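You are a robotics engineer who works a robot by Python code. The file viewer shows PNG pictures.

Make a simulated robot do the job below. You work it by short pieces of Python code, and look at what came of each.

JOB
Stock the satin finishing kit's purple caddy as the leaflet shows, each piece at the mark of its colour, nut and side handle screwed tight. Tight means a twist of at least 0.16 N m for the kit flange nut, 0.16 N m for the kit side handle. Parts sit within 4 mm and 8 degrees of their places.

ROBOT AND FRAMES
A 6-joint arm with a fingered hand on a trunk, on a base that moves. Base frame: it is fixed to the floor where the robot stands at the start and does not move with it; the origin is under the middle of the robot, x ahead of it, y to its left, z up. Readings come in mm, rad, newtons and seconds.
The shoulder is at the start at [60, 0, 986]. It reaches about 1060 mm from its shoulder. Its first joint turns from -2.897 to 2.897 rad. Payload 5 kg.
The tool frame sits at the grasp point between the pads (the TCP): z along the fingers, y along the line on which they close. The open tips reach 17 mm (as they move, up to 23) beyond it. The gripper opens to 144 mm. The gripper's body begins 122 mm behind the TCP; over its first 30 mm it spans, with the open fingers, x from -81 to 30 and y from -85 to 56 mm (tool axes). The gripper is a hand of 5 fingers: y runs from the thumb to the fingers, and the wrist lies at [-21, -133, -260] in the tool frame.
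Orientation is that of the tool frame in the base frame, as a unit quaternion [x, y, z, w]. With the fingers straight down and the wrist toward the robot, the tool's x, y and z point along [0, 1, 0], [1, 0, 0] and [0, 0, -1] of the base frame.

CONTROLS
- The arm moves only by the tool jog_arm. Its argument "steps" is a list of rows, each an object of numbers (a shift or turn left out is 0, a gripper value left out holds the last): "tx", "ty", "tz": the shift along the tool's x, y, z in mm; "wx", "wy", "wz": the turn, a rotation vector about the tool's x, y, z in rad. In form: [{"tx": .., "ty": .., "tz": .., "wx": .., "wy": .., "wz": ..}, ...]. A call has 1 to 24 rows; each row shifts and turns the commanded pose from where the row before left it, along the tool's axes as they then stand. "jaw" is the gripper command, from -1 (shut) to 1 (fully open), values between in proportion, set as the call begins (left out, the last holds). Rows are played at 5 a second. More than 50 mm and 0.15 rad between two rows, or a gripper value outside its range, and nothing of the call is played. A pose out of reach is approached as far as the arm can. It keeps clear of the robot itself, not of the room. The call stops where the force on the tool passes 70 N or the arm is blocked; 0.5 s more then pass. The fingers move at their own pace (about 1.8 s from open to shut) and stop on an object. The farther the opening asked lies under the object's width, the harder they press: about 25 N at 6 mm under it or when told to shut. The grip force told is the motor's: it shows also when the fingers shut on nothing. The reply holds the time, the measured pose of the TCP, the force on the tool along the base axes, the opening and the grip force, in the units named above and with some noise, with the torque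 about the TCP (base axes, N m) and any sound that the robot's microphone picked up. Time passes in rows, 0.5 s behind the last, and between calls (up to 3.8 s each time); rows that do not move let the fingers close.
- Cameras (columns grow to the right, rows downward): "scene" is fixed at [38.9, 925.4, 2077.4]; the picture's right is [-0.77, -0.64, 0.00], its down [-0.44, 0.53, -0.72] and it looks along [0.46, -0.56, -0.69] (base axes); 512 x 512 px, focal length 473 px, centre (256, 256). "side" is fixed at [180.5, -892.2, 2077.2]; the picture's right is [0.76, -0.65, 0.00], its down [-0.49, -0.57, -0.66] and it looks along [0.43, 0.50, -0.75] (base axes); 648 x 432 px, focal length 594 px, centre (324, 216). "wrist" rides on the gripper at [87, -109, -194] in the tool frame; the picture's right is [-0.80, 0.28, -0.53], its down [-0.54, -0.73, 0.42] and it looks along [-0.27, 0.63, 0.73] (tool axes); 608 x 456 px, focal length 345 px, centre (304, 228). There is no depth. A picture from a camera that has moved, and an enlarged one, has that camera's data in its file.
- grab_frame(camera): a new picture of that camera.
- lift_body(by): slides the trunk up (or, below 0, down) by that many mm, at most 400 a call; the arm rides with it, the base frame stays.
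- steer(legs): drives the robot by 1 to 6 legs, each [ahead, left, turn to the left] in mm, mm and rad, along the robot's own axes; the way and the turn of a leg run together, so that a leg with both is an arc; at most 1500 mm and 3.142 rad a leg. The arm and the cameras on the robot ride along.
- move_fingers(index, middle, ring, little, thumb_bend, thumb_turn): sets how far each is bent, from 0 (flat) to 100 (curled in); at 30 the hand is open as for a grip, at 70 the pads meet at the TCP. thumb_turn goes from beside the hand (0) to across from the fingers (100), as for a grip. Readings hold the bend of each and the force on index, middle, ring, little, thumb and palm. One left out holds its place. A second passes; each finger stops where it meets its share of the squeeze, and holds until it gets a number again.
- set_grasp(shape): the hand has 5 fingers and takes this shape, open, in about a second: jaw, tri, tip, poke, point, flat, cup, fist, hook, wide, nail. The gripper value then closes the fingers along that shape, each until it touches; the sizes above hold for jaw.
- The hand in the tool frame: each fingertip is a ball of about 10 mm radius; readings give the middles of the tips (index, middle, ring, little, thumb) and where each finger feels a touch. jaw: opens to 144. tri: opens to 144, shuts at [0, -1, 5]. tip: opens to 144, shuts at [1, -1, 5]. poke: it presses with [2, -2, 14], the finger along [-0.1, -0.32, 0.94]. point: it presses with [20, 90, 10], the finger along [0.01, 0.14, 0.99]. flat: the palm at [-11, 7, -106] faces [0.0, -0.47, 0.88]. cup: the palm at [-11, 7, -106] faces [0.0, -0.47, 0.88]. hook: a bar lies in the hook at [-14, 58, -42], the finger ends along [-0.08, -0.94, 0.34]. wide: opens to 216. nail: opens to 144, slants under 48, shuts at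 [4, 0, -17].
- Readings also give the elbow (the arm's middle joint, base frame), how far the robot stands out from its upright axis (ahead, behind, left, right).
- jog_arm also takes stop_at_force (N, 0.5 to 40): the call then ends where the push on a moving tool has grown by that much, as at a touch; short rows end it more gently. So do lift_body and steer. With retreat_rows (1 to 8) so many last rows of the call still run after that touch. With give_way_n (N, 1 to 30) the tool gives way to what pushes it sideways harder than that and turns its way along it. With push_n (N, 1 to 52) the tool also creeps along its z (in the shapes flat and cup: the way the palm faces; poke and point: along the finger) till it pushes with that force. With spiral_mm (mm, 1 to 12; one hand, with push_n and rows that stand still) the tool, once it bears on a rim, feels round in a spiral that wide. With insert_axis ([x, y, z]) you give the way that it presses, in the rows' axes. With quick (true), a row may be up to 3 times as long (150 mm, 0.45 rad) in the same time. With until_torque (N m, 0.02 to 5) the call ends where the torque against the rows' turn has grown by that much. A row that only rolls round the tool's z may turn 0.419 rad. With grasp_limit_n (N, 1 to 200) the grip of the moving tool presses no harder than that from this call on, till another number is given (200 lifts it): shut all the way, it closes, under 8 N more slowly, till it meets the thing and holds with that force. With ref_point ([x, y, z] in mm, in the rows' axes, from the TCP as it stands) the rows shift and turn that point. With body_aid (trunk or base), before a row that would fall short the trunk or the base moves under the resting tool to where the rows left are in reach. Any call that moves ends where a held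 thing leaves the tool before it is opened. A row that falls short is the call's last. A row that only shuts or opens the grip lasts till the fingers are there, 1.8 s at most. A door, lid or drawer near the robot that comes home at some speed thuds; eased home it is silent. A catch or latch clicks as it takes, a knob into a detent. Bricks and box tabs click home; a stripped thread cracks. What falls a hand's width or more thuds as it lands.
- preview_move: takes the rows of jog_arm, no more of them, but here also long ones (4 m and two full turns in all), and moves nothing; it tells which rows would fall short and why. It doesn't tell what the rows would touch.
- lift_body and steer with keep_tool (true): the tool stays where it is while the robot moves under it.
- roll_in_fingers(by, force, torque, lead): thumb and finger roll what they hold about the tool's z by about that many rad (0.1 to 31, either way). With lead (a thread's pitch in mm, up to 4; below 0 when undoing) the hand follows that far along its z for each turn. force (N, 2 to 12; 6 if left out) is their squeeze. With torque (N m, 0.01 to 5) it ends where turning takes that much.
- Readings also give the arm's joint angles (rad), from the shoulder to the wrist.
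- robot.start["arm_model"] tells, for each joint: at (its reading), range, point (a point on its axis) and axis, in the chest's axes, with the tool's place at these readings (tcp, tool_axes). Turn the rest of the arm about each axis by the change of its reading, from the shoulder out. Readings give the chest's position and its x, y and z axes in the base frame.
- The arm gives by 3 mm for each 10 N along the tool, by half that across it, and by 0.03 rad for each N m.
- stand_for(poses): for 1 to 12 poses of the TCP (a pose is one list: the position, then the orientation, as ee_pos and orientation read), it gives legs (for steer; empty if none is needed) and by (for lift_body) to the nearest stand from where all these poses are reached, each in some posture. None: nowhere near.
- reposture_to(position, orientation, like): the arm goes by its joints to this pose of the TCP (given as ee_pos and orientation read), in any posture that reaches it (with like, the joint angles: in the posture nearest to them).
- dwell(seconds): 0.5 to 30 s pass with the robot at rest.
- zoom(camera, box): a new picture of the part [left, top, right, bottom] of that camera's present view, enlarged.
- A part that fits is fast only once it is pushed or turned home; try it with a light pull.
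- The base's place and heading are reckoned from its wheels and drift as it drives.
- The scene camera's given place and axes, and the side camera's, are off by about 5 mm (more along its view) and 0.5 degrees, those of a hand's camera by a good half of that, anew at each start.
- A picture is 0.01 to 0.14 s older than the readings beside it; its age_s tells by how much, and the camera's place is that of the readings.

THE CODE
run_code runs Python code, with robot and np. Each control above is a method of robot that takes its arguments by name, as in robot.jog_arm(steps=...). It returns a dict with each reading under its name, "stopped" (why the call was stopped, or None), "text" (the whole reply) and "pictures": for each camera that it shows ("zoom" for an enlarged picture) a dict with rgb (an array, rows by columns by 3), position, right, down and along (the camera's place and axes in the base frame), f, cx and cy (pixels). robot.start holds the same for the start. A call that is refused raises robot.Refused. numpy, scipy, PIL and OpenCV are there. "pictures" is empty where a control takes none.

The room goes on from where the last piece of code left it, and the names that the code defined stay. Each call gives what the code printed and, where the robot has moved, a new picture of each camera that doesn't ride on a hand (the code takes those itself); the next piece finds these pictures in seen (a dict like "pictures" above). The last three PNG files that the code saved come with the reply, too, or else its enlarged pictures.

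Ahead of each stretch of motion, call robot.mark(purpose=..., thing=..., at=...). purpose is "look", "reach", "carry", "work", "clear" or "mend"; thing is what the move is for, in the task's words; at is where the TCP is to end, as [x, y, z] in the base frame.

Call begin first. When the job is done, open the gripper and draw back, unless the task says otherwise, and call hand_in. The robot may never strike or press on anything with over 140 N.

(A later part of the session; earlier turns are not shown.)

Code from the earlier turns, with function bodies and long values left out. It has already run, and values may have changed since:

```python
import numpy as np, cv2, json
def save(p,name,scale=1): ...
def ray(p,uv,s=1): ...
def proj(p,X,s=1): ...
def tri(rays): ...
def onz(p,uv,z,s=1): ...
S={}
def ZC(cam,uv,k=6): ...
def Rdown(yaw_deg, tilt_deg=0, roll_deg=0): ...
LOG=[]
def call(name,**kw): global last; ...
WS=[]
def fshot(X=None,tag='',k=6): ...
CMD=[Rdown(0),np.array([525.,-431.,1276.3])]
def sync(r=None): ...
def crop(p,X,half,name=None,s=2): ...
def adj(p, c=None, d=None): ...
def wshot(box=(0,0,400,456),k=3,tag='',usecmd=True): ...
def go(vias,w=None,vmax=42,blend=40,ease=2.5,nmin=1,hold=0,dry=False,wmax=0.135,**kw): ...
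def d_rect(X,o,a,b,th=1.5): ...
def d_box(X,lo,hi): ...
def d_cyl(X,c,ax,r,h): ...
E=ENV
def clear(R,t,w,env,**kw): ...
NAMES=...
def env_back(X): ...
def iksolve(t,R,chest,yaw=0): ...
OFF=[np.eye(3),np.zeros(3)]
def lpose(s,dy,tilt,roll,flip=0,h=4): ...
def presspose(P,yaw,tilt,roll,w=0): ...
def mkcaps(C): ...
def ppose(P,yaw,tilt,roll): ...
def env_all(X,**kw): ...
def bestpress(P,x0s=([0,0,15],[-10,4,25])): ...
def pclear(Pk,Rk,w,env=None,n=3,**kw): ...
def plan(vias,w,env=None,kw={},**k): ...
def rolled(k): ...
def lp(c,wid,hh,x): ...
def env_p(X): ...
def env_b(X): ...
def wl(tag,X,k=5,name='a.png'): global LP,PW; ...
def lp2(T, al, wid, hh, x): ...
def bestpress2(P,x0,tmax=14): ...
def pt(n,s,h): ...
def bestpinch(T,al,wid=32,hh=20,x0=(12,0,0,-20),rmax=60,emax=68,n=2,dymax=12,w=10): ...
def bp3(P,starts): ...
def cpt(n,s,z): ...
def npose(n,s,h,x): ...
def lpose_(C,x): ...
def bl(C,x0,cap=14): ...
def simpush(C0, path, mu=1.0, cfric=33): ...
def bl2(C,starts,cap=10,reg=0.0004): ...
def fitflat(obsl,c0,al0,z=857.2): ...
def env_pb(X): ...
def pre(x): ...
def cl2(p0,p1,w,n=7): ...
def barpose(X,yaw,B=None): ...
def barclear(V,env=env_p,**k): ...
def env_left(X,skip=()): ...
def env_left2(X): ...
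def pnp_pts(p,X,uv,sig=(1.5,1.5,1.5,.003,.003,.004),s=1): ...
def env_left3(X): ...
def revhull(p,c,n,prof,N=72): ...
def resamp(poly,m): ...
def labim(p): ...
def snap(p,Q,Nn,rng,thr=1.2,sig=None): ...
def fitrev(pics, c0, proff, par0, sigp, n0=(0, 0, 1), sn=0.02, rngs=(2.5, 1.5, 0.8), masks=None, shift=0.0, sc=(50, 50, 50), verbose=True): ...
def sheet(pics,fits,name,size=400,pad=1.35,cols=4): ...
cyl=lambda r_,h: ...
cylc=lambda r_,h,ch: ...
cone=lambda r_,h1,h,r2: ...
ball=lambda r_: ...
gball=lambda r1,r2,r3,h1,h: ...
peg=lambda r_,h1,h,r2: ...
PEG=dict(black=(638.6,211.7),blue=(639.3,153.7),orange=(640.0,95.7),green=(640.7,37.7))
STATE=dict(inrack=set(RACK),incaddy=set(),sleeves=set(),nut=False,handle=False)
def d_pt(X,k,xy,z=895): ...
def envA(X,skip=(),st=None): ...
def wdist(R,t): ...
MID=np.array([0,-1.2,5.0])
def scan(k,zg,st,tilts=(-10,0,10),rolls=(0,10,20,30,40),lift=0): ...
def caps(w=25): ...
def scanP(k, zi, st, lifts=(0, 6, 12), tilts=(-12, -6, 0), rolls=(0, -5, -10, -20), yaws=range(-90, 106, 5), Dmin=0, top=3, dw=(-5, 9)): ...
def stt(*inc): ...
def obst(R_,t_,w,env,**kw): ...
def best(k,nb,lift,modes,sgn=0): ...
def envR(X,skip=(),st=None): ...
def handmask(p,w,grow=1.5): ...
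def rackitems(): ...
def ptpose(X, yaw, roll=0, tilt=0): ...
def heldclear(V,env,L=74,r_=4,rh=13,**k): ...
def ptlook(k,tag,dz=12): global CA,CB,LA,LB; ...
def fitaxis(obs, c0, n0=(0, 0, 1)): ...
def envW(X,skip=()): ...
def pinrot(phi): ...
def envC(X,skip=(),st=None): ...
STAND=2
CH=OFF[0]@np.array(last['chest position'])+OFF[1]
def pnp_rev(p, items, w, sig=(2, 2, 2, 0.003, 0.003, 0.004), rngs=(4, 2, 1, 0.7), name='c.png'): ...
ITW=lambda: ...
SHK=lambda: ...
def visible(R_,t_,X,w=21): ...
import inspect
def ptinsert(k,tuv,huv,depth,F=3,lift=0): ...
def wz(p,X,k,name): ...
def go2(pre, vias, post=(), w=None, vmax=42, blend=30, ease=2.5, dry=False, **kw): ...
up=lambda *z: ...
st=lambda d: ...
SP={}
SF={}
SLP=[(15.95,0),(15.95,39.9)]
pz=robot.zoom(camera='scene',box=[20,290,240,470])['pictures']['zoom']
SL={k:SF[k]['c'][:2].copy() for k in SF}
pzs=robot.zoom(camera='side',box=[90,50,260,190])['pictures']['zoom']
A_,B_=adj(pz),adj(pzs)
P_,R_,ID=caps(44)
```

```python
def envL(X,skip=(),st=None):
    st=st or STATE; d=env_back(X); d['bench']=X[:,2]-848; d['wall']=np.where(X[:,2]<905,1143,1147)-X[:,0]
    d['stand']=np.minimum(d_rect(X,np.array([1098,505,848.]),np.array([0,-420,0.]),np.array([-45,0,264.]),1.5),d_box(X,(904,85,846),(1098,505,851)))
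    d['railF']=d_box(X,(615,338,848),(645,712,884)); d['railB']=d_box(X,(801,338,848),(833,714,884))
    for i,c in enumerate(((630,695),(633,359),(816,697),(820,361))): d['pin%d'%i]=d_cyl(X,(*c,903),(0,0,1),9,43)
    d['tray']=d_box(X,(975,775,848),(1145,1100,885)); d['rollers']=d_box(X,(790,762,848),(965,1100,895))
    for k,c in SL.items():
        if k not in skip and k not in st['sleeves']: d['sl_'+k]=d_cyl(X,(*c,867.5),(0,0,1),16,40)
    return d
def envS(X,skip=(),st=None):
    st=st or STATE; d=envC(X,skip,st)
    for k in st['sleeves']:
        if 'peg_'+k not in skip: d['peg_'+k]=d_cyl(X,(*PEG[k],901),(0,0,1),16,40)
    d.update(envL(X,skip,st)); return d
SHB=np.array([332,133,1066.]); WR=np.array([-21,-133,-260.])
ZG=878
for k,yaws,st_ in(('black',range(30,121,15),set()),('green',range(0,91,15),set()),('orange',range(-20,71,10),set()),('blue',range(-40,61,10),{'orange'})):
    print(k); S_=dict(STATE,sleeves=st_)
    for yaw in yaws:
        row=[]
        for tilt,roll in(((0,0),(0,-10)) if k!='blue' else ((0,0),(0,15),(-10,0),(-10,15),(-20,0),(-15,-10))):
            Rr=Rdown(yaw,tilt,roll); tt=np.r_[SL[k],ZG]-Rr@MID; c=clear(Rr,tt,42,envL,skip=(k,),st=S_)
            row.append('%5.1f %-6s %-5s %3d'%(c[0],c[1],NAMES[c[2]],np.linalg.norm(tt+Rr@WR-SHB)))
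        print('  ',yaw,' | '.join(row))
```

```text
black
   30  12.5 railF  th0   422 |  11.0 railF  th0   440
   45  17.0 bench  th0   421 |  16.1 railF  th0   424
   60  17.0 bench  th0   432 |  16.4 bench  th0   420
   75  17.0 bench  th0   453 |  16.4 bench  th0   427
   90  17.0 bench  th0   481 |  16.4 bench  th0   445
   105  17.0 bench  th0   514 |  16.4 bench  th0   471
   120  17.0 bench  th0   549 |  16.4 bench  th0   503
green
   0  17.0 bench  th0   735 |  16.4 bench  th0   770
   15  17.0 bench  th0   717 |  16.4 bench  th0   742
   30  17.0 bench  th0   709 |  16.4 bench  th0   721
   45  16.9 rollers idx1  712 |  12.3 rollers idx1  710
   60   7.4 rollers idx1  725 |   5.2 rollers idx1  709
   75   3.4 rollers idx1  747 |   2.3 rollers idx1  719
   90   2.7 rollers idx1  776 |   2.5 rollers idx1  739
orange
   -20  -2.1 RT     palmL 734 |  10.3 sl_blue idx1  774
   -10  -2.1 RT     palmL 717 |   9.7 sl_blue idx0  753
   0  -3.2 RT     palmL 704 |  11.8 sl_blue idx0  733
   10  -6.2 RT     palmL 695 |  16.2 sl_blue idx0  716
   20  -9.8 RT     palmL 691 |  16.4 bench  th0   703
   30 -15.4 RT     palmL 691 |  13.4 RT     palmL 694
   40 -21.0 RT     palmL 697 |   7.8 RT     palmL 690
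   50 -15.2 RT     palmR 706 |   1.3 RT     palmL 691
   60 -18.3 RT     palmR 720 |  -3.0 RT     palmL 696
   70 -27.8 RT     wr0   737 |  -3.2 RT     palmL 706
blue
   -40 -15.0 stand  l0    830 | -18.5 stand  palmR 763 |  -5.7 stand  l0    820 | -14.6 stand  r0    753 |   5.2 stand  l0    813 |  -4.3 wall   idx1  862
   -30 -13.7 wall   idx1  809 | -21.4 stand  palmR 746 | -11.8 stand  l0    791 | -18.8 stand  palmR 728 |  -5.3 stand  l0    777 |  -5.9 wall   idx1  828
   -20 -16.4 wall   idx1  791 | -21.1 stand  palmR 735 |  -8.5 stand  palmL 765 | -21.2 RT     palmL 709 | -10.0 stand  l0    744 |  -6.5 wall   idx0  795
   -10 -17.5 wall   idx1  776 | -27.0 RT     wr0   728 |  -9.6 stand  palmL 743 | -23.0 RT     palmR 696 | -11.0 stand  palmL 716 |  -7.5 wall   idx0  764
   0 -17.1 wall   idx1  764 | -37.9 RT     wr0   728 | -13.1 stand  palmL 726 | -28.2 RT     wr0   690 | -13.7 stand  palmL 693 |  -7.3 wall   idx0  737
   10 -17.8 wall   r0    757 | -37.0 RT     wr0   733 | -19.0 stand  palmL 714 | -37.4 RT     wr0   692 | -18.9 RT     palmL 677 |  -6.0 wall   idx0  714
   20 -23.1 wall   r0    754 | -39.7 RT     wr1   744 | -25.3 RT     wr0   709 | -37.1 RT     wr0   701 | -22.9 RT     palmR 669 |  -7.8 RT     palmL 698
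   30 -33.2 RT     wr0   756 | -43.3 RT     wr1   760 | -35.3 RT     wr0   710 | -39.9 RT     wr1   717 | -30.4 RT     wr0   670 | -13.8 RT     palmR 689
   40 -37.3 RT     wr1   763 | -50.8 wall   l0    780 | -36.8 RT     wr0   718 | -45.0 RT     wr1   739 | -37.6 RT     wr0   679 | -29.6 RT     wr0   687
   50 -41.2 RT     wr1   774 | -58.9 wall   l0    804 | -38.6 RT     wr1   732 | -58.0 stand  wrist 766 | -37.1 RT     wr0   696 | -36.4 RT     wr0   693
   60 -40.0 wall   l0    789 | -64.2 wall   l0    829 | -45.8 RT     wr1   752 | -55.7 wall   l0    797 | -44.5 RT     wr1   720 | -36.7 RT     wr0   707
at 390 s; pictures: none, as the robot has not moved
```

```python
_envL0=envL
def envL(X,skip=(),st=None):
    d=_envL0(X,skip,st); d['stand']=d_box(X,(904,85,846),(1098,505,851)); return d
res=[]; S_=dict(STATE,sleeves={'orange'})
for yaw in range(-110,50,10):
    for tilt in(0,-5,-10,-15,-20,-25):
        for roll in(-25,-20,-15,-10,-5,0,10,20,30):
            Rr=Rdown(yaw,tilt,roll); tt=np.r_[SL['blue'],ZG]-Rr@MID; c=clear(Rr,tt,42,envL,skip=('blue',),st=S_)
            res.append((round(float(c[0]),1),yaw,tilt,roll,c[1],NAMES[c[2]],round(np.linalg.norm(tt+Rr@WR-SHB))))
res.sort(reverse=True)
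for tl in(0,-5,-10,-15,-20,-25): print(tl,*[x for x in res if x[2]==tl][:4],sep='\n    '); print('   near:',[x for x in res if x[2]==tl and x[6]<770][:2])
X=np.array([1120,560,880.]); p=ZC('scene',proj(S['sc'],X),5); save(p,'c.png',2); PBW=adj(dict(p,cam='scene'))
```

```text
0
    (16.3, -90, 0, 30, 'bench', 'th0', 841)
    (16.3, -100, 0, 30, 'bench', 'th0', 876)
    (16.0, -80, 0, 20, 'RT', 'palmL', 842)
    (15.8, -70, 0, 10, 'wall', 'cam', 855)
   near: [(-1.8, -50, 0, 20, 'RT', 'palmL', 762), (-3.0, -60, 0, 30, 'RT', 'palmL', 745)]
-5
    (13.4, -70, -5, 10, 'bench', 'th0', 862)
    (13.2, -70, -5, 20, 'bench', 'th0', 820)
    (13.2, -80, -5, 30, 'bench', 'th0', 816)
    (13.2, -80, -5, 20, 'bench', 'th0', 852)
   near: [(2.0, -50, -5, 20, 'RT', 'palmL', 761), (0.4, -60, -5, 30, 'RT', 'palmL', 748)]
-10
    (10.5, -60, -10, 10, 'bench', 'th0', 836)
    (10.5, -70, -10, 10, 'bench', 'th0', 868)
    (10.3, -70, -10, 30, 'bench', 'th0', 787)
    (10.3, -80, -10, 30, 'bench', 'th0', 826)
   near: [(5.2, -50, -10, 20, 'RT', 'palmL', 760), (3.4, -60, -10, 30, 'RT', 'palmL', 751)]
-15
    (8.2, -60, -15, 0, 'bench', 'th0', 885)
    (7.7, -60, -15, 10, 'bench', 'th0', 840)
    (7.7, -70, -15, 10, 'bench', 'th0', 875)
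    (7.5, -70, -15, 30, 'bench', 'th0', 794)
   near: [(7.4, -50, -15, 20, 'bench', 'th0', 760), (6.1, -60, -15, 30, 'RT', 'palmL', 755)]
-20
    (5.5, -50, -20, 0, 'bench', 'th0', 851)
    (5.5, -60, -20, 0, 'bench', 'th0', 889)
    (5.4, -40, -20, 0, 'wall', 'idx1', 814)
    (5.2, -60, -20, -5, 'bench', 'th0', 911)
   near: [(5.0, -40, -20, 10, 'bench', 'th0', 769), (4.8, -50, -20, 20, 'bench', 'th0', 761)]
-25
    (3.0, -30, -25, 0, 'bench', 'th0', 773)
    (3.0, -40, -25, 0, 'bench', 'th0', 812)
    (3.0, -50, -25, 0, 'bench', 'th0', 852)
    (3.0, -60, -25, 0, 'bench', 'th0', 893)
   near: [(2.5, -30, -25, 10, 'bench', 'th0', 730), (2.5, -40, -25, 10, 'bench', 'th0', 767)]
at 390 s; pictures: c.png
```

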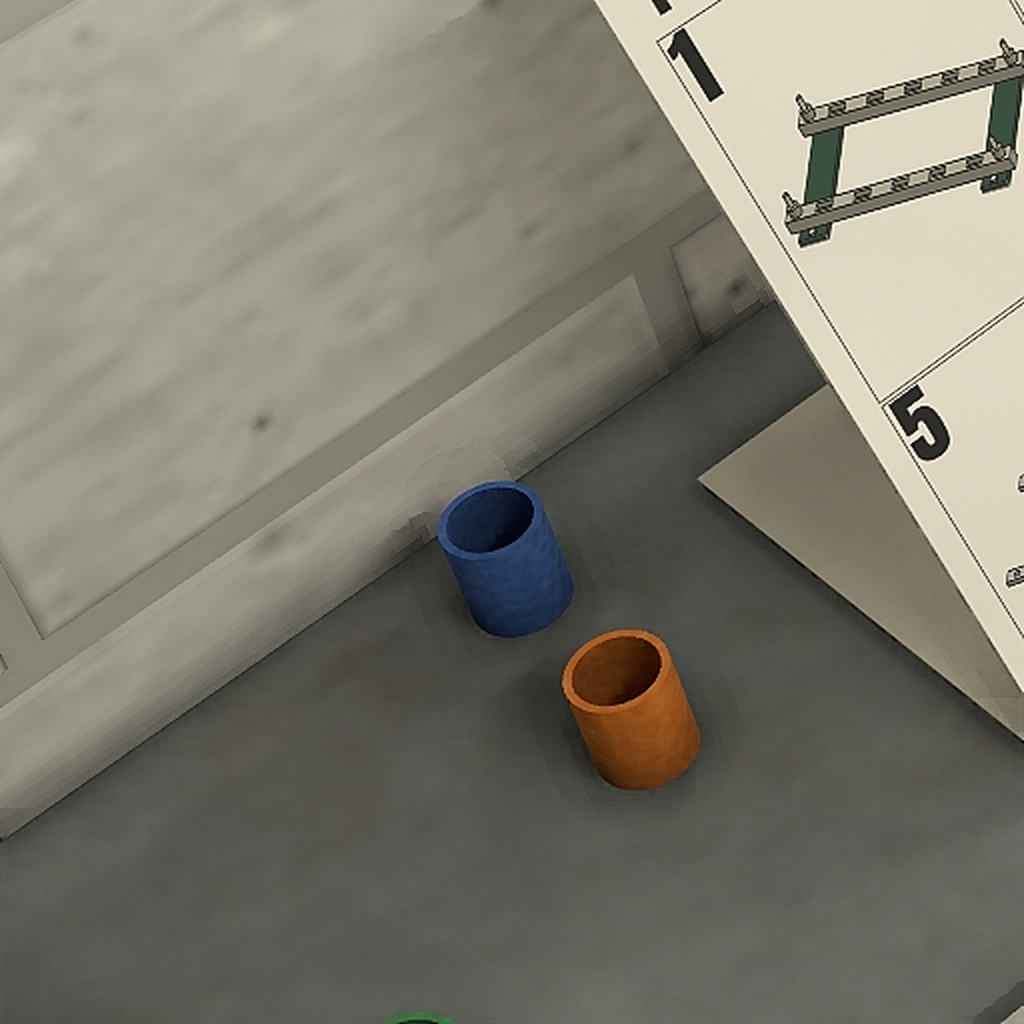

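```python
for k,S_ in(('blue',dict(STATE,sleeves={'orange'})),('blue',dict(STATE,sleeves=set())),('orange',dict(STATE,sleeves=set()))):
    print(k,S_['sleeves'])
    for yaw in range(10,101,10):
        row=[]
        for roll in(-15,-22,-30,-38,-45,-55):
            Rr=Rdown(yaw,0,roll); tt=np.r_[SL[k],ZG]-Rr@MID; c=clear(Rr,tt,42,envL,skip=(k,),st=S_)
            row.append('%5.1f %-6s %-5s'%(c[0],c[1][:6],NAMES[c[2]]))
        print('  ',yaw,'|'.join(row))
print(CH); print(OFF)
print([ (j['range']) for j in robot.start['arm_model']['joints']] if 'joints' in robot.start['arm_model'] else robot.start['arm_model'])
```

```text
blue {'orange'}
   10 -13.2 wall   idx1 |-12.7 wall   idx1 |-12.1 wall   idx1 |-12.5 wall   idx1 |-12.8 wall   idx1 |-12.8 wall   idx1 
   20 -12.6 wall   r0   | -8.2 wall   idx1 | -7.1 wall   idx1 | -6.2 wall   idx0 | -5.8 wall   idx0 | -5.3 wall   idx0 
   30 -15.6 wall   l0   |-10.9 wall   l0   | -5.3 wall   l0   | -1.3 wall   idx0 | -0.7 wall   idx0 | -0.1 wall   idx0 
   40 -19.0 wall   l0   |-13.1 wall   l0   | -5.9 wall   l0   |  1.7 wall   l0   |  5.3 wall   idx0 |  6.1 wall   idx0 
   50 -20.9 wall   l0   |-13.8 wall   l0   | -5.2 wall   l0   |  3.8 wall   l0   | 11.3 wall   idx0 | 10.9 wall   idx0 
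   60 -28.1 RT     wr0  |-13.2 wall   l0   | -3.4 wall   l0   |  6.7 wall   l0   | 15.5 wall   idx0 | 15.1 wall   idx0 
   70 -36.5 RT     wr0  |-26.6 RT     wr0  |-10.9 RT     wr0  |  2.6 RT     wr0  | 13.2 RT     wr0  | 17.8 bench  th0  
   80 -41.1 RT     wr1  |-36.5 RT     wr0  |-28.3 RT     wr0  |-16.2 RT     wr0  | -6.4 RT     wr0  |  3.7 RT     wr0  
   90 -41.7 RT     wr1  |-38.8 RT     wr1  |-38.0 RT     wr0  |-30.1 RT     wr0  |-20.4 RT     wr0  |-12.5 RT     palmR
   100 -25.2 RT     wrist|-45.6 RT     wr1  |-37.7 RT     wr0  |-37.0 RT     wr0  |-32.2 RT     wr0  |-26.6 RT     palmM
blue set()
   10 -13.2 wall   idx1 |-12.7 wall   idx1 |-12.1 wall   idx1 |-12.5 wall   idx1 |-12.8 wall   idx1 |-12.8 wall   idx1 
   20 -12.6 wall   r0   | -8.2 wall   idx1 | -7.1 wall   idx1 | -6.2 wall   idx0 | -5.8 wall   idx0 | -5.3 wall   idx0 
   30 -15.6 wall   l0   |-10.9 wall   l0   | -5.3 wall   l0   | -1.3 wall   idx0 | -0.7 wall   idx0 | -0.1 wall   idx0 
   40 -19.0 wall   l0   |-13.1 wall   l0   | -5.9 wall   l0   |  1.7 wall   l0   |  5.3 wall   idx0 |  3.4 sl_ora th1  
   50 -20.9 wall   l0   |-13.8 wall   l0   | -5.2 wall   l0   |  3.8 wall   l0   | 11.3 wall   idx0 |  7.0 sl_ora th1  
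   60 -28.1 RT     wr0  |-13.2 wall   l0   | -3.4 wall   l0   |  6.7 wall   l0   | 15.5 wall   idx0 | 12.7 sl_ora th1  
   70 -36.5 RT     wr0  |-26.6 RT     wr0  |-10.9 RT     wr0  |  2.6 RT     wr0  | 13.2 RT     wr0  | 17.8 bench  th0  
   80 -41.1 RT     wr1  |-36.5 RT     wr0  |-28.3 RT     wr0  |-16.2 RT     wr0  | -6.4 RT     wr0  |  3.7 RT     wr0  
   90 -41.7 RT     wr1  |-38.8 RT     wr1  |-38.0 RT     wr0  |-30.1 RT     wr0  |-20.4 RT     wr0  |-12.5 RT     palmR
   100 -25.2 RT     wrist|-45.6 RT     wr1  |-37.7 RT     wr0  |-37.0 RT     wr0  |-32.2 RT     wr0  |-26.6 RT     palmM
orange set()
   10  16.3 bench  th0  | 16.2 bench  th0  | 16.3 bench  th0  | 16.6 bench  th0  | 17.0 bench  th0  |  7.0 roller cam  
   20  16.3 bench  th0  | 16.2 bench  th0  | 16.3 bench  th0  | 16.6 bench  th0  | 17.0 bench  th0  |  9.5 roller cam  
   30  16.3 bench  th0  | 16.2 bench  th0  | 16.3 bench  th0  | 16.6 bench  th0  | 15.2 pin2   cam  |-10.4 pin2   cam  
   40  16.3 bench  th0  | 16.2 bench  th0  | 16.3 bench  th0  | 16.6 bench  th0  | 17.0 bench  th0  |  2.9 pin2   cam  
   50  15.1 RT     palmL| 16.2 bench  th0  | 16.3 bench  th0  | 16.6 bench  th0  | 17.0 bench  th0  | 17.8 bench  th0  
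   60   8.3 RT     palmL| 16.2 bench  th0  | 16.3 bench  th0  | 16.6 bench  th0  | 17.0 bench  th0  | 17.8 bench  th0  
   70   3.2 RT     palmL| 16.2 bench  th0  | 16.3 bench  th0  | 16.6 bench  th0  | 17.0 bench  th0  | 17.8 bench  th0  
   80   0.7 RT     palmR| 10.3 RT     palmL| 13.7 RT     th2  | 15.8 RT     th2  | 17.0 bench  th0  | 17.8 bench  th0  
   90  -7.9 RT     wr0  |  2.0 RT     th2  |  3.0 RT     th2  |  4.1 RT     th2  |  4.9 RT     th2  |  5.2 RT     th2  
   100 -19.3 RT     wr0  | -4.6 RT     palmR| -7.0 RT     th2  | -8.3 RT     th2  | -8.4 RT     th2  | -9.4 RT     th2  
[ 130.92  -49.85 1065.9 ]
[array([[ 1.,  0.,  0.],
       [-0.,  1.,  0.],
       [ 0.,  0.,  1.]]), array([-0.07, -2.03, -0.  ])]
{'at': [1.28334, -0.01728, 0.0, 1.39696, 0.01065, 1.88845, -1.83225], 'range': [[-2.86234, 2.86234], [-1.46608, 2.05949], [0.0, 0.0], [0.03491, 2.56563], [-2.86234, 2.86234], [-2.86234, 2.86234], [-3.00197, 3.00197]], 'point': [[60.0, 0.5, -171.4], [60.0, 0.6, 0.2], [59.4, 2.4, 106.3], [69.3, -30.9, 354.6], [103.8, -147.4, 418.0], [181.4, -410.0, 471.1], [223.6, -410.0, 415.2]], 'axis': [[0.0, -0.0006, -1.0], [0.9589, 0.2836, -0.0001], [0.0, 0.0, 0.0], [0.9589, 0.2836, -0.0001], [0.2784, -0.9414, 0.1904], [0.9691, -0.2236, 0.1042], [0.6019, -0.0004, -0.7986]], 'slides': [False, False, False, False, False, False, False], 'tcp': [314.8, -388.9, 210.9], 'tool_axes': [[-0.0001, 1.0, -0.0006], [1.0, 0.0001, 0.0001], [0.0001, -0.0006, -1.0]]}
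at 390 s; pictures: none, as the robot has not moved
```

```python
ZP=881+31
for k,done,rolls in(('black',set(),(0,-10,-20)),('blue',{'black'},(-40,-45)),('blue',{'black','orange'},(-45,)),('orange',{'black','blue'},(-10,-20,-30)),('green',{'black','blue','orange'},(0,-10,-20))):
    print(k,done); S_=dict(STATE,sleeves=done)
    for yaw in range(20,141,10):
        row=[]
        for roll in rolls:
            Rr=Rdown(yaw,0,roll); tt=np.r_[PEG[k],ZP]-Rr@MID
            c=clear(Rr,tt,27,envS,skip=('peg_'+k,),st=S_); c2=clear(Rr,tt,36,envS,skip=('peg_'+k,),st=S_)
            row.append('%5.1f %5.1f %-10s %-5s'%(c[0],c2[0],c2[1],NAMES[c2[2]]))
        print('  ',yaw,'|'.join(row))
```

```text
black set()
   20  -2.3  -6.3 bar_green  idx1 | -1.1  -4.9 bar_green  idx1 |  0.6  -3.1 bar_green  idx0 
   30   1.3  -1.4 bar_green  idx1 |  3.9   0.9 bar_green  idx0 |  5.5   2.8 bar_green  idx0 
   40   6.6   5.5 bar_green  idx0 |  9.4   7.8 bar_green  idx0 |  9.2   7.1 side       idx0 
   50   7.9   5.0 side       idx0 |  7.6   4.9 side       idx0 |  6.7   4.6 side       idx0 
   60   5.4   2.8 side       idx0 |  5.3   2.5 side       idx0 |  5.1   2.3 side       idx0 
   70   4.0   1.8 side       idx0 |  3.7   1.6 side       idx0 |  3.5   1.2 side       idx0 
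   80   3.4   0.7 side       idx0 |  3.0   0.8 side       idx0 |  2.7   0.8 side       idx0 
   90   3.4   0.4 side       idx0 |  3.0   0.4 side       idx0 |  2.6   0.4 side       idx0 
   100   3.4   0.7 side       idx0 |  3.6   0.7 side       idx0 |  3.3   0.7 side       idx0 
   110   4.0   1.8 side       idx0 |  4.3   1.8 side       idx0 |  4.8   1.7 side       idx0 
   120   5.4   2.8 side       idx0 |  5.7   3.3 side       idx0 |  6.0   3.2 side       idx0 
   130   7.9   5.0 side       idx0 |  8.0   5.3 side       idx0 |  8.3   5.6 side       idx0 
   140   5.6   3.7 bar_white  th0  |  7.9   4.7 bar_white  th0  |  9.4   6.5 bar_white  th0  
blue {'black'}
   20   1.8  -2.2 bar_white  idx0 |  1.7  -1.9 bar_green  idx1 
   30   6.3   4.0 bar_white  idx0 |  3.4   4.6 bar_white  idx0 
   40   0.6   1.2 peg_black  idx1 | -1.8  -1.1 peg_black  idx1 
   50  -3.3  -3.8 peg_black  idx1 | -5.1  -5.6 peg_black  idx1 
   60  -6.4  -6.8 peg_black  idx1 | -8.1  -8.2 peg_black  idx1 
   70  -7.3 -10.9 peg_black  idx0 | -8.2 -11.5 peg_black  idx0 
   80  -7.2 -11.1 peg_black  idx0 | -7.2 -11.7 peg_black  idx0 
   90  -4.0  -8.0 peg_black  idx0 | -3.7  -7.6 peg_black  idx0 
   100   1.1  -1.9 peg_black  idx0 |  1.7  -1.3 peg_black  idx0 
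   110   4.6   2.7 peg_orange th0  |  3.6   1.6 peg_orange th0  
   120   5.5   4.0 peg_orange th0  |  4.3   2.7 peg_orange th0  
   130   8.1   7.0 peg_orange th0  |  6.4   5.6 peg_orange th0  
   140  11.3  10.8 bar_white  th0  |  9.1   9.1 peg_orange th0  
blue {'orange', 'black'}
   20   1.7  -1.9 bar_green  idx1 
   30   3.4   4.6 bar_white  idx0 
   40  -1.8  -1.1 peg_black  idx1 
   50  -5.1  -5.6 peg_black  idx1 
   60  -8.1  -8.2 peg_black  idx1 
   70  -8.2 -11.5 peg_black  idx0 
   80  -7.2 -11.7 peg_black  idx0 
   90  -3.7  -7.6 peg_black  idx0 
   100  -3.8  -7.2 peg_orange th0  
   110  -5.2  -8.3 peg_orange th0  
   120  -5.1  -6.6 peg_orange th0  
   130  -4.0  -4.5 peg_orange th0  
   140  -0.5  -0.5 peg_orange th0  
orange {'blue', 'black'}
   20  -1.6  -5.4 bar_pink   idx1 | -0.8  -4.4 bar_pink   idx1 |  0.7  -3.2 bar_pink   idx1 
   30   2.5  -1.2 bar_pink   idx1 |  4.2   0.6 bar_pink   idx0 |  5.5   1.6 bar_pink   idx0 
   40   7.5   4.4 bar_pink   idx0 |  9.1   6.2 bar_pink   idx0 |  5.4   6.0 peg_blue   idx1 
   50   7.2   6.6 peg_blue   idx0 |  3.8   3.4 peg_blue   idx1 |  0.2  -0.2 peg_blue   idx1 
   60   1.7   0.0 peg_blue   idx0 | -0.5  -2.3 peg_blue   idx0 | -3.2  -4.6 peg_blue   idx0 
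   70  -2.5  -5.0 peg_blue   idx0 | -4.3  -6.9 peg_blue   idx0 | -5.9  -8.9 peg_blue   idx0 
   80  -4.6  -6.9 peg_blue   idx0 | -5.7  -8.0 peg_blue   idx0 | -6.6  -9.4 peg_blue   idx0 
   90  -4.3  -6.9 peg_blue   idx0 | -4.5  -7.6 peg_blue   idx0 | -4.4  -8.1 peg_blue   idx0 
   100  -1.7  -4.7 peg_blue   idx0 | -0.9  -4.0 peg_blue   idx0 |  0.1  -3.0 peg_blue   idx0 
   110   2.9   0.5 peg_blue   idx0 |  4.4   2.1 peg_blue   idx0 |  5.9   3.7 peg_blue   idx0 
   120   8.6   7.1 peg_blue   idx0 | 10.2   8.2 peg_green  th0  |  8.0   6.4 peg_green  th0  
   130  14.7  12.0 pt_red     th0  | 13.5  12.6 peg_green  th0  | 10.8   9.8 peg_green  th0  
   140  13.0   9.7 pt_red     th0  | 13.2   9.9 pt_red     th0  | 13.3  10.0 pt_red     th0  
green {'blue', 'orange', 'black'}
   20  -0.5  -3.1 pt_red     idx0 | -0.4  -2.8 pt_red     idx0 | -0.4  -2.8 pt_red     idx0 
   30   1.9  -0.2 pt_red     idx0 |  2.8   0.5 pt_red     idx0 |  3.7   1.1 pt_red     idx0 
   40   6.1   4.4 pt_red     idx0 |  7.7   5.3 pt_red     idx0 |  8.8   6.2 pt_red     idx0 
   50   9.6   9.0 peg_orange idx0 |  7.2   6.6 peg_orange idx0 |  3.8   3.4 peg_orange idx1 
   60   3.9   2.4 peg_orange idx0 |  1.7   0.0 peg_orange idx0 | -0.5  -2.3 peg_orange idx0 
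   70  -0.8  -3.2 peg_orange idx0 | -2.5  -5.0 peg_orange idx0 | -4.3  -6.9 peg_orange idx0 
   80  -3.6  -6.1 peg_orange idx0 | -4.6  -6.9 peg_orange idx0 | -5.7  -8.0 peg_orange idx0 
   90  -4.2  -6.4 peg_orange idx0 | -4.3  -6.9 peg_orange idx0 | -4.5  -7.6 peg_orange idx0 
   100  -2.5  -5.3 peg_orange idx0 | -1.7  -4.7 peg_orange idx0 | -0.9  -4.0 peg_orange idx0 
   110   1.3  -1.1 peg_orange idx0 |  2.9   0.5 peg_orange idx0 |  4.4   2.1 peg_orange idx0 
   120   6.6   5.1 peg_orange idx0 |  8.6   7.1 peg_orange idx0 | 10.5   8.4 peg_orange idx0 
   130  12.6  11.2 pt_grey    th0  | 14.7  11.6 pt_grey    th0  | 15.6  11.5 pt_grey    th0  
   140  12.5   9.3 pt_grey    th0  | 12.9   9.8 pt_grey    th0  | 13.2  10.1 pt_grey    th0
at 390 s; pictures: none, as the robot has not moved
```

```python
def pose_at(xy,z,yaw,roll=0,tilt=0):
    Rr=Rdown(yaw,tilt,roll); return np.r_[xy,z]-Rr@MID,Rr
print('blue first:')
for yaw in(30,40,45,50,60,100,110,120,130):
    tt,Rr=pose_at(PEG['blue'],ZP+3,yaw,-44); print(yaw,[(round(c[0],1),c[1],NAMES[c[2]]) for c in (clear(Rr,tt,27,envS,skip=('peg_blue',)),clear(Rr,tt,36,envS,skip=('peg_blue',)))])
PO={'blue pick':pose_at(SL['blue'],ZG,60,-44),'blue pl45':pose_at(PEG['blue'],ZP,45,-44),'blue pl110':pose_at(PEG['blue'],ZP,110,-44),'blue pl125':pose_at(PEG['blue'],ZP,125,-44),
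 'black pick':pose_at(SL['black'],ZG,60),'black pl':pose_at(PEG['black'],ZP,45),'or pick':pose_at(SL['orange'],ZG,35,-12),'or pl':pose_at(PEG['orange'],ZP,43,-12),
 'gr pick':pose_at(SL['green'],ZG,30),'gr pl':pose_at(PEG['green'],ZP,47),'nut':pose_at((828.3,-303.8),882,-40),'handle':pose_at((828.3,-366),955,-40)}
for st_ in((272,137),(160,250),(100,400),(120,330)):
    ch=np.array([*st_,1066.]); print(st_)
    for k,(tt,Rr) in PO.items():
        q,e=iksolve(tt,Rr,ch); print('   %-11s wd %3d'%(k,np.linalg.norm(tt+Rr@WR-ch-[60,0,0])),np.round(q,2),round(e,1))
```

```text
blue first:
30 [(np.float64(7.4), 'bar_white', 'idx0'), (np.float64(4.5), 'bar_white', 'idx0')]
40 [(np.float64(11.2), 'peg_black', 'idx1'), (np.float64(10.0), 'bar_white', 'idx0')]
45 [(np.float64(9.1), 'peg_black', 'idx1'), (np.float64(9.1), 'peg_black', 'idx1')]
50 [(np.float64(7.4), 'peg_black', 'idx1'), (np.float64(7.1), 'peg_black', 'idx1')]
60 [(np.float64(4.6), 'peg_black', 'idx0'), (np.float64(3.3), 'peg_black', 'idx0')]
100 [(np.float64(6.7), 'peg_orange', 'th0'), (np.float64(3.4), 'peg_orange', 'th0')]
110 [(np.float64(6.2), 'peg_orange', 'th0'), (np.float64(4.1), 'peg_orange', 'th0')]
120 [(np.float64(6.9), 'peg_orange', 'th0'), (np.float64(5.4), 'peg_orange', 'th0')]
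130 [(np.float64(9.0), 'peg_orange', 'th0'), (np.float64(8.1), 'peg_orange', 'th0')]
(272, 137)
   blue pick   wd 687 [-0.63  0.93  0.    1.14 -1.19  0.35  0.17] 0.0
   blue pl45   wd 115 [-0.44 -0.4   0.    2.57 -0.94  0.59 -0.09] 130.3
   blue pl110  wd 259 [ 0.22 -0.41  0.    2.57  0.47  1.17 -3.  ] 121.8
   blue pl125  wd 312 [ 0.1  -0.42  0.    2.57  0.37  1.18 -3.  ] 153.1
   black pick  wd 430 [-0.7   0.19  0.    2.17  0.82  0.3  -1.23] 0.0
   black pl    wd 255 [ 0.14 -0.33  0.    2.57  0.58  0.85 -1.73] 29.6
   or pick     wd 689 [-0.62  0.86  0.    1.12 -0.5   0.62  0.01] 0.0
   or pl       wd 242 [ 0.51 -0.34  0.    2.57  0.57  0.93 -2.13] 39.5
   gr pick     wd 707 [-0.75  0.91  0.    1.01 -0.42  0.69  0.21] 0.0
   gr pl       wd 333 [ 0.73 -0.16  0.    2.46  0.48  1.17 -2.38] 0.0
   nut         wd 539 [ 0.77  0.44  0.    1.79  0.1   0.31 -0.31] 0.0
   handle      wd 598 [ 0.85  0.46  0.    1.56  0.06  0.56 -0.44] 0.0
(160, 250)
   blue pick   wd 728 [-0.41  1.09  0.    0.85 -0.43  0.3  -0.68] 0.0
   blue pl45   wd 224 [ 0.34 -0.19  0.    2.57  1.55  0.38 -3.  ] 54.9
   blue pl110  wd 416 [ 0.37 -0.04  0.    2.24  0.41  1.14 -3.  ] 151.2
   blue pl125  wd 469 [ 0.28  0.02  0.    2.16  0.26  1.21 -3.  ] 191.7
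   black pick  wd 469 [-0.35  0.28  0.    2.04  0.82  0.56 -1.63] 0.0
   black pl    wd 386 [ 0.41 -0.    0.    2.3   0.65  0.94 -2.07] 0.0
   or pick     wd 732 [-0.4   1.03  0.    0.82 -0.25  0.72 -0.43] 0.0
   or pl       wd 387 [ 0.63  0.    0.    2.3   0.72  0.88 -2.38] 0.0
   gr pick     wd 728 [-0.53  1.01  0.    0.85 -0.2   0.74 -0.18] 0.0
   gr pl       wd 486 [ 0.75  0.25  0.    1.98  0.42  1.24 -2.36] 0.0
   nut         wd 697 [ 0.78  0.88  0.    1.07 -0.07  0.64 -0.31] 0.0
   handle      wd 753 [ 0.84  1.04  0.    0.6  -0.16  1.01 -0.45] 0.0
(100, 400)
   blue pick   wd 741 [-0.19  1.15  0.    0.74  0.21  0.36 -1.46] 0.0
   blue pl45   wd 349 [ 0.64  0.03  0.    2.31  1.26  0.58 -3.  ] 42.6
   blue pl110  wd 565 [ 0.57  0.34  0.    1.78  0.25  1.31 -3.  ] 182.8
   blue pl125  wd 616 [ 0.49  0.36  0.    1.74  0.12  1.36 -3.  ] 230.3
   black pick  wd 500 [-0.02  0.36  0.    1.93  0.7   0.82 -1.92] 0.0
   black pl    wd 510 [ 0.64  0.31  0.    1.9   0.47  1.16 -2.21] 0.0
   or pick     wd 747 [-0.18  1.11  0.    0.68 -0.05  0.81 -0.8 ] 0.0
   or pl       wd 527 [ 0.8   0.36  0.    1.84  0.55  1.08 -2.43] 0.0
   gr pick     wd 722 [-0.31  0.98  0.    0.9   0.03  0.74 -0.54] 0.0
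   gr pl       wd 633 [ 0.86  0.63  0.    1.41  0.24  1.5  -2.39] 0.0
   nut         wd 846 [ 0.85  1.38  0.    0.21 -0.13  0.92 -0.43] 58.9
   handle      wd 903 [ 0.9   1.32  0.    0.21 -0.1   0.9  -0.47] 101.1
(120, 330)
   blue pick   wd 738 [-0.29  1.14  0.    0.77 -0.04  0.33 -1.14] 0.0
   blue pl45   wd 293 [ 0.51 -0.13  0.    2.49  1.4   0.47 -3.  ] 40.1
   blue pl110  wd 500 [ 0.48  0.18  0.    1.98  0.32  1.23 -3.  ] 168.5
   blue pl125  wd 552 [ 0.4   0.23  0.    1.92  0.18  1.29 -3.  ] 212.6
   black pick  wd 487 [-0.17  0.32  0.    1.98  0.76  0.71 -1.8 ] 0.0
   black pl    wd 456 [ 0.54  0.18  0.    2.08  0.56  1.05 -2.15] 0.0
   or pick     wd 743 [-0.28  1.08  0.    0.72 -0.14  0.78 -0.64] 0.0
   or pl       wd 465 [ 0.72  0.21  0.    2.05  0.64  0.98 -2.41] 0.0
   gr pick     wd 728 [-0.41  1.    0.    0.86 -0.08  0.74 -0.38] 0.0
   gr pl       wd 569 [ 0.81  0.46  0.    1.68  0.33  1.37 -2.37] 0.0
   nut         wd 781 [ 0.81  1.36  0.    0.21 -0.2   1.07 -0.43] 10.2
   handle      wd 838 [ 0.86  1.29  0.    0.21 -0.16  1.05 -0.47] 51.6
at 390 s; pictures: none, as the robot has not moved
```

```python
S_=dict(STATE,sleeves={'black','orange','green'})
print('place blue last')
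for yaw in(-70,-60,-50,-45,-40,-30,30,40,50):
    row=[]
    for roll in(8,12,16,20):
        tt,Rr=pose_at(PEG['blue'],ZP+2,yaw,roll); c=clear(Rr,tt,27,envS,skip=('peg_blue',),st=S_); c2=clear(Rr,tt,36,envS,skip=('peg_blue',),st=S_)
        row.append('%5.1f %5.1f %-10s %-5s'%(c[0],c2[0],c2[1],NAMES[c2[2]]))
    print('  ',yaw,'|'.join(row))
print('pick')
for yaw in(-85,-80,-75,-70,-65,-60):
    row=[]
    for roll in(8,12,16,20):
        tt,Rr=pose_at(SL['blue'],ZG,yaw,roll); c=clear(Rr,tt,42,envL,skip=('blue',),st=S_); row.append('%5.1f %-6s %-5s %s'%(c[0],c[1],NAMES[c[2]],(tt+Rr@WR).round()))
    print('  ',yaw,'|'.join(row))
PO2={k:v for k,v in PO.items() if k[:3] in('bla','or ','gr ')}; PO2['blue pick']=pose_at(SL['blue'],ZG,-73,14)
for st_ in((260,400),(230,450),(260,480)):
    ch=np.array([*st_,1066.]); print(st_)
    for k,(tt,Rr) in PO2.items():
        q,e=iksolve(tt,Rr,ch); print('   %-11s wd %3d'%(k,np.linalg.norm(tt+Rr@WR-ch-[60,0,0])),np.round(q,2),round(e,1))
for st_ in((130,-46),(130,0)):
    ch=np.array([*st_,1066.]); print(st_)
    for k,(tt,Rr) in {'blue pl-45':pose_at(PEG['blue'],ZP,-45,14),'blue pl45':pose_at(PEG['blue'],ZP,45,14),'blue(a)':pose_at(PEG['blue'],ZP,32,-44),'nut':PO['nut'],'handle':PO['handle']}.items():
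        q,e=iksolve(tt,Rr,ch); print('   %-11s wd %3d'%(k,np.linalg.norm(tt+Rr@WR-ch-[60,0,0])),np.round(q,2),round(e,1))
```

```text
place blue last
   -70   1.1  -1.1 peg_orange idx0 |  0.5  -1.7 peg_orange idx0 | -0.1  -2.3 peg_orange idx0 | -0.7  -2.9 peg_orange idx0 
   -60   5.7   4.2 peg_orange idx0 |  4.9   3.3 peg_orange idx0 |  4.0   2.5 peg_orange idx0 |  3.2   1.6 peg_orange idx0 
   -50   8.5   5.8 bar_pink   idx1 |  9.6   6.9 bar_pink   idx1 |  9.5   8.0 bar_pink   idx1 |  8.5   7.8 peg_orange idx0 
   -45   6.4   3.0 bar_pink   idx1 |  7.3   4.0 bar_pink   idx1 |  8.2   5.1 bar_pink   idx1 |  9.1   6.1 bar_pink   idx1 
   -40   4.9   1.0 bar_pink   idx1 |  5.5   1.7 bar_pink   idx1 |  6.1   2.4 bar_pink   idx1 |  6.8   3.3 bar_pink   idx1 
   -30   2.6   0.8 bar_pink   idx1 |  4.0   0.4 bar_pink   idx1 |  4.0   0.1 bar_pink   idx1 |  3.9  -0.0 bar_pink   idx1 
   30  -0.7  -4.4 bar_white  idx1 | -1.4  -5.1 bar_white  idx1 | -2.2  -5.8 bar_white  idx1 | -2.9  -6.6 bar_white  idx1 
   40   3.3   0.7 bar_white  idx1 |  2.2  -0.5 bar_white  idx1 |  1.3  -1.7 bar_white  idx1 |  0.1  -2.9 bar_white  idx1 
   50   5.8   5.8 bar_white  m0   |  3.9   3.9 bar_white  m0   |  2.0   2.0 bar_white  m0   | -0.4  -0.4 bar_white  r0   
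pick
   -85 -23.8 wall   cam   [1031.  698. 1137.]| -8.5 wall   cam   [1013.  696. 1133.]|  7.0 wall   cam   [ 995.  695. 1127.]| 16.2 bench  th0   [ 978.  693. 1120.]
   -80 -13.3 wall   cam   [1020.  691. 1137.]|  1.8 wall   cam   [1002.  688. 1133.]| 16.3 bench  th0   [ 985.  685. 1127.]| 16.0 RT     palmL [ 968.  682. 1120.]
   -75  -2.4 wall   cam   [1010.  684. 1137.]| 12.4 wall   cam   [ 992.  679. 1133.]| 16.3 bench  th0   [ 975.  675. 1127.]| 14.1 RT     palmL [ 959.  670. 1120.]
   -70   8.6 wall   cam   [1000.  676. 1137.]| 16.4 bench  th0   [ 983.  670. 1133.]| 15.6 RT     palmL [ 967.  664. 1127.]| 12.1 RT     palmL [ 951.  658. 1120.]
   -65  12.2 wall   idx1  [ 992.  667. 1137.]| 13.6 wall   idx1  [ 975.  659. 1133.]| 13.7 RT     palmL [ 959.  652. 1127.]|  9.5 RT     palmL [ 944.  644. 1120.]
   -60   8.4 wall   idx1  [ 984.  657. 1137.]| 10.0 wall   idx1  [ 968.  648. 1133.]| 11.0 RT     palmL [ 953.  639. 1127.]|  6.3 RT     palmL [ 938.  631. 1120.]
(260, 400)
   black pick  wd 342 [-0.03 -0.03  0.    2.43  0.85  0.74 -2.04] 0.0
   black pl    wd 397 [ 0.89  0.03  0.    2.27  0.4   1.26 -2.47] 0.0
   or pick     wd 591 [-0.23  0.58  0.    1.59  0.15  0.36 -0.74] 0.0
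   or pl       wd 433 [ 1.08  0.13  0.    2.15  0.48  1.21 -2.72] 0.0
   gr pick     wd 573 [-0.39  0.53  0.    1.67  0.17  0.36 -0.44] 0.0
   gr pl       wd 544 [ 1.09  0.4   0.    1.77  0.19  1.52 -2.64] 0.0
   blue pick   wd 717 [-0.39  0.97  0.    0.94 -1.13  1.38  1.63] 0.0
(230, 450)
   black pick  wd 374 [ 0.11  0.05  0.    2.34  0.77  0.84 -2.13] 0.0
   black pl    wd 453 [ 0.91  0.17  0.    2.09  0.37  1.3  -2.48] 0.0
   or pick     wd 611 [-0.14  0.63  0.    1.51  0.26  0.42 -0.95] 0.0
   or pl       wd 490 [ 1.07  0.27  0.    1.97  0.45  1.25 -2.7 ] 0.0
   gr pick     wd 584 [-0.29  0.56  0.    1.62  0.3   0.41 -0.67] 0.0
   gr pl       wd 601 [ 1.09  0.55  0.    1.55  0.15  1.6  -2.62] 0.0
   blue pick   wd 728 [-0.31  1.02  0.    0.86 -1.11  1.36  1.56] 0.0
(260, 480)
   black pick  wd 349 [ 0.21 -0.01  0.    2.41  0.73  0.9  -2.22] 0.0
   black pl    wd 460 [ 1.    0.19  0.    2.07  0.31  1.36 -2.55] 0.0
   or pick     wd 578 [-0.09  0.54  0.    1.65  0.4   0.38 -1.11] 0.0
   or pl       wd 503 [ 1.15  0.3   0.    1.92  0.4   1.31 -2.76] 0.0
   gr pick     wd 547 [-0.26  0.47  0.    1.77  0.43  0.37 -0.81] 0.0
   gr pl       wd 615 [ 1.15  0.58  0.    1.49  0.09  1.67 -2.68] 0.0
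   blue pick   wd 690 [-0.28  0.88  0.    1.11 -1.1   1.23  1.66] 0.0
(130, -46)
   blue pl-45  wd 389 [-0.67  0.04  0.    2.29 -1.22  0.89  2.03] 0.0
   blue pl45   wd 429 [-0.11  0.14  0.    2.17  0.79  0.79 -1.56] 0.0
   blue(a)     wd 372 [-0.83  0.12  0.    2.35 -1.77  0.9   1.02] 0.0
   nut         wd 562 [ 0.35  0.5   0.    1.71 -0.7   0.44  0.73] 0.0
   handle      wd 601 [ 0.45  0.47  0.    1.55 -0.46  0.59  0.32] 0.0
(130, 0)
   blue pl-45  wd 363 [-0.56 -0.03  0.    2.37 -1.23  0.81  2.  ] 0.0
   blue pl45   wd 427 [ 0.    0.13  0.    2.18  0.75  0.87 -1.65] 0.0
   blue(a)     wd 340 [-0.74  0.04  0.    2.44 -1.84  0.83  1.07] 0.0
   nut         wd 579 [ 0.42  0.54  0.    1.64 -0.57  0.43  0.55] 0.0
   handle      wd 621 [ 0.52  0.53  0.    1.46 -0.37  0.61  0.18] 0.0
at 390 s; pictures: none, as the robot has not moved
```

```python
p0=CMD[1].copy()
V=[(p0+[-2,-2,48],None),(np.array([596,52,1000.]),Rdown(45))]
plan(V,32,envS,blend=30); go(V,dry=True,blend=30)
print([ (n,kw) for n,kw,_ in LOG if n=='steer'], STAND)
for n,kw,r_ in LOG:
    if n=='steer': print(r_['text'][:60].replace('\n',' '),r_['robot x, y, heading'],r_['stopped'])
pz=robot.zoom(camera='scene',box=[130,250,512,512])['pictures']['zoom']; save(pz,'c.png',2)
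```

```text
clear [1, 8, 20, 36, 54, 71, 75] min 1.2 pt_red idx0
6 rows; every row is in reach
fingertips at the last pose, as now bent (base frame): [[613.0, 74.0, 994.0], [599.0, 43.0, 1069.0], [612.0, 23.0, 1081.0], [623.0, 10.0, 1089.0], [574.0, 35.0, 996.0]]
[('steer', {'legs': [[210, -40, 0]]}), ('steer', {'legs': [[62, 171, 0]], 'keep_tool': True}), ('steer', {'legs': [[-140, -185, 0]], 'keep_tool': True})] 2
t: 1.7 ee_pos: [524.0, -430.9, 1196.3] orientation: [0.707,  [206.8, -40.6, 0.003] None
t: 177.4 ee_pos: [722.0, 145.9, 1019.0] orientation: [0.088, [272.5, 137.3, -0.0] None
t: 334.6 ee_pos: [634.3, -139.7, 944.6] orientation: [0.704, [131.3, -46.4, 0.002] None
at 390 s; pictures: scene, side, c.png
```

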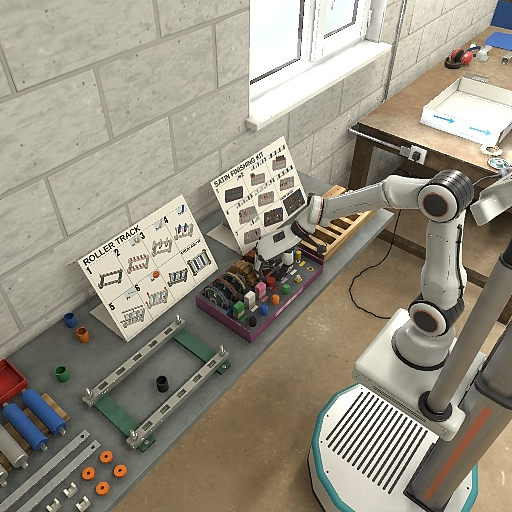

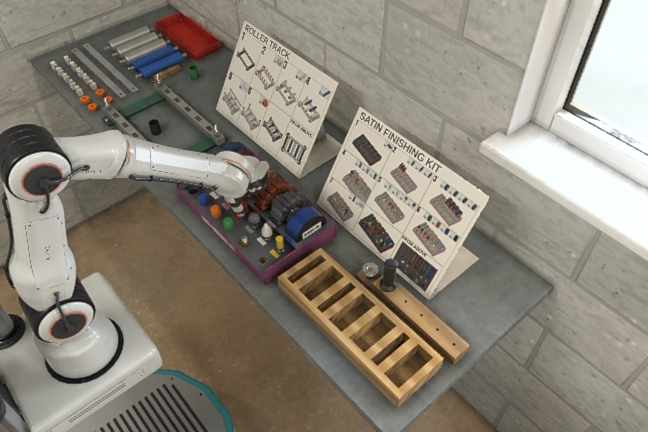

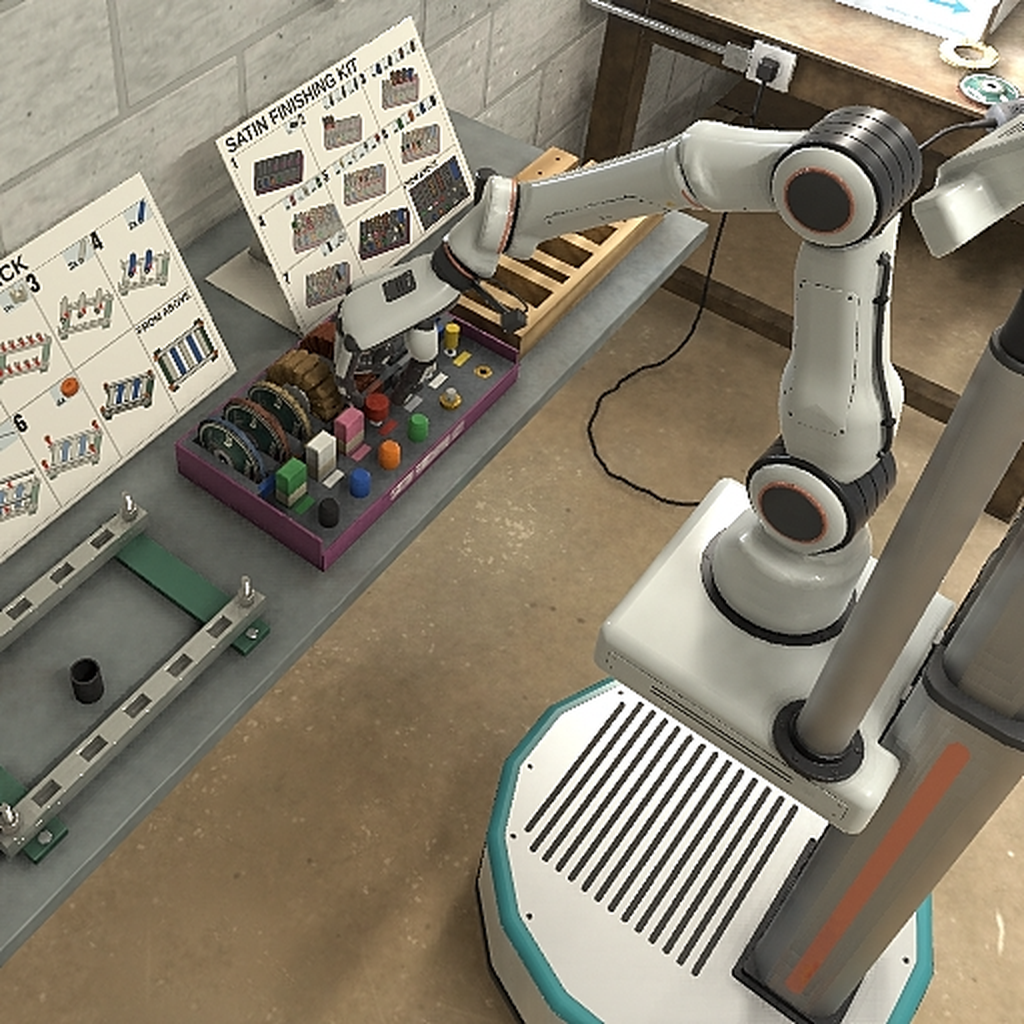

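```python
r=go2(up(6,12),[(p0+[-1,-1,52],None),(np.array([596,52,1000.]),Rdown(45))],blend=25)
robot.mark(purpose='reach',thing='black sleeve',at=[702,536,885])
r=call('steer',legs=[[106,484,0]]); print(r['stopped'],r['robot x, y, heading'],r['chest position']); sync(r); STAND=3
p=wshot((0,0,400,440),3,'D0',usecmd=False); save(p,'c.png',1)
```

```text
t 392.0 | ee_pos [595.7, 54.1, 1002.2] | force [-0.5, 0.1, 0.1] | moment [0.0, 0.01, 0.0] | grip_width 31.3 | finger_force 0.1 | finger forces [0.0, 0.0, 0.0, 0.0, 0.0, 0.0] | yaw 45.1 tilt 0.4
    meas-cmd [-0.36 -0.03  2.2 ] [ 0.27 -0.24  0.07]
t 394.8 | ee_pos [700.8, 538.4, 1001.7] | force [0.4, -0.4, -0.1] | moment [-0.02, 0.03, -0.03] | grip_width 31.3 | finger_force 0.1 | finger forces [0.1, 0.0, 0.1, 0.0, 0.0, 0.0] | yaw 45.0 tilt 0.1
None [235.3, 436.5, -0.002] [238.0, 437.9, 1065.9]
at 395 s; pictures: scene, side, c.png
```

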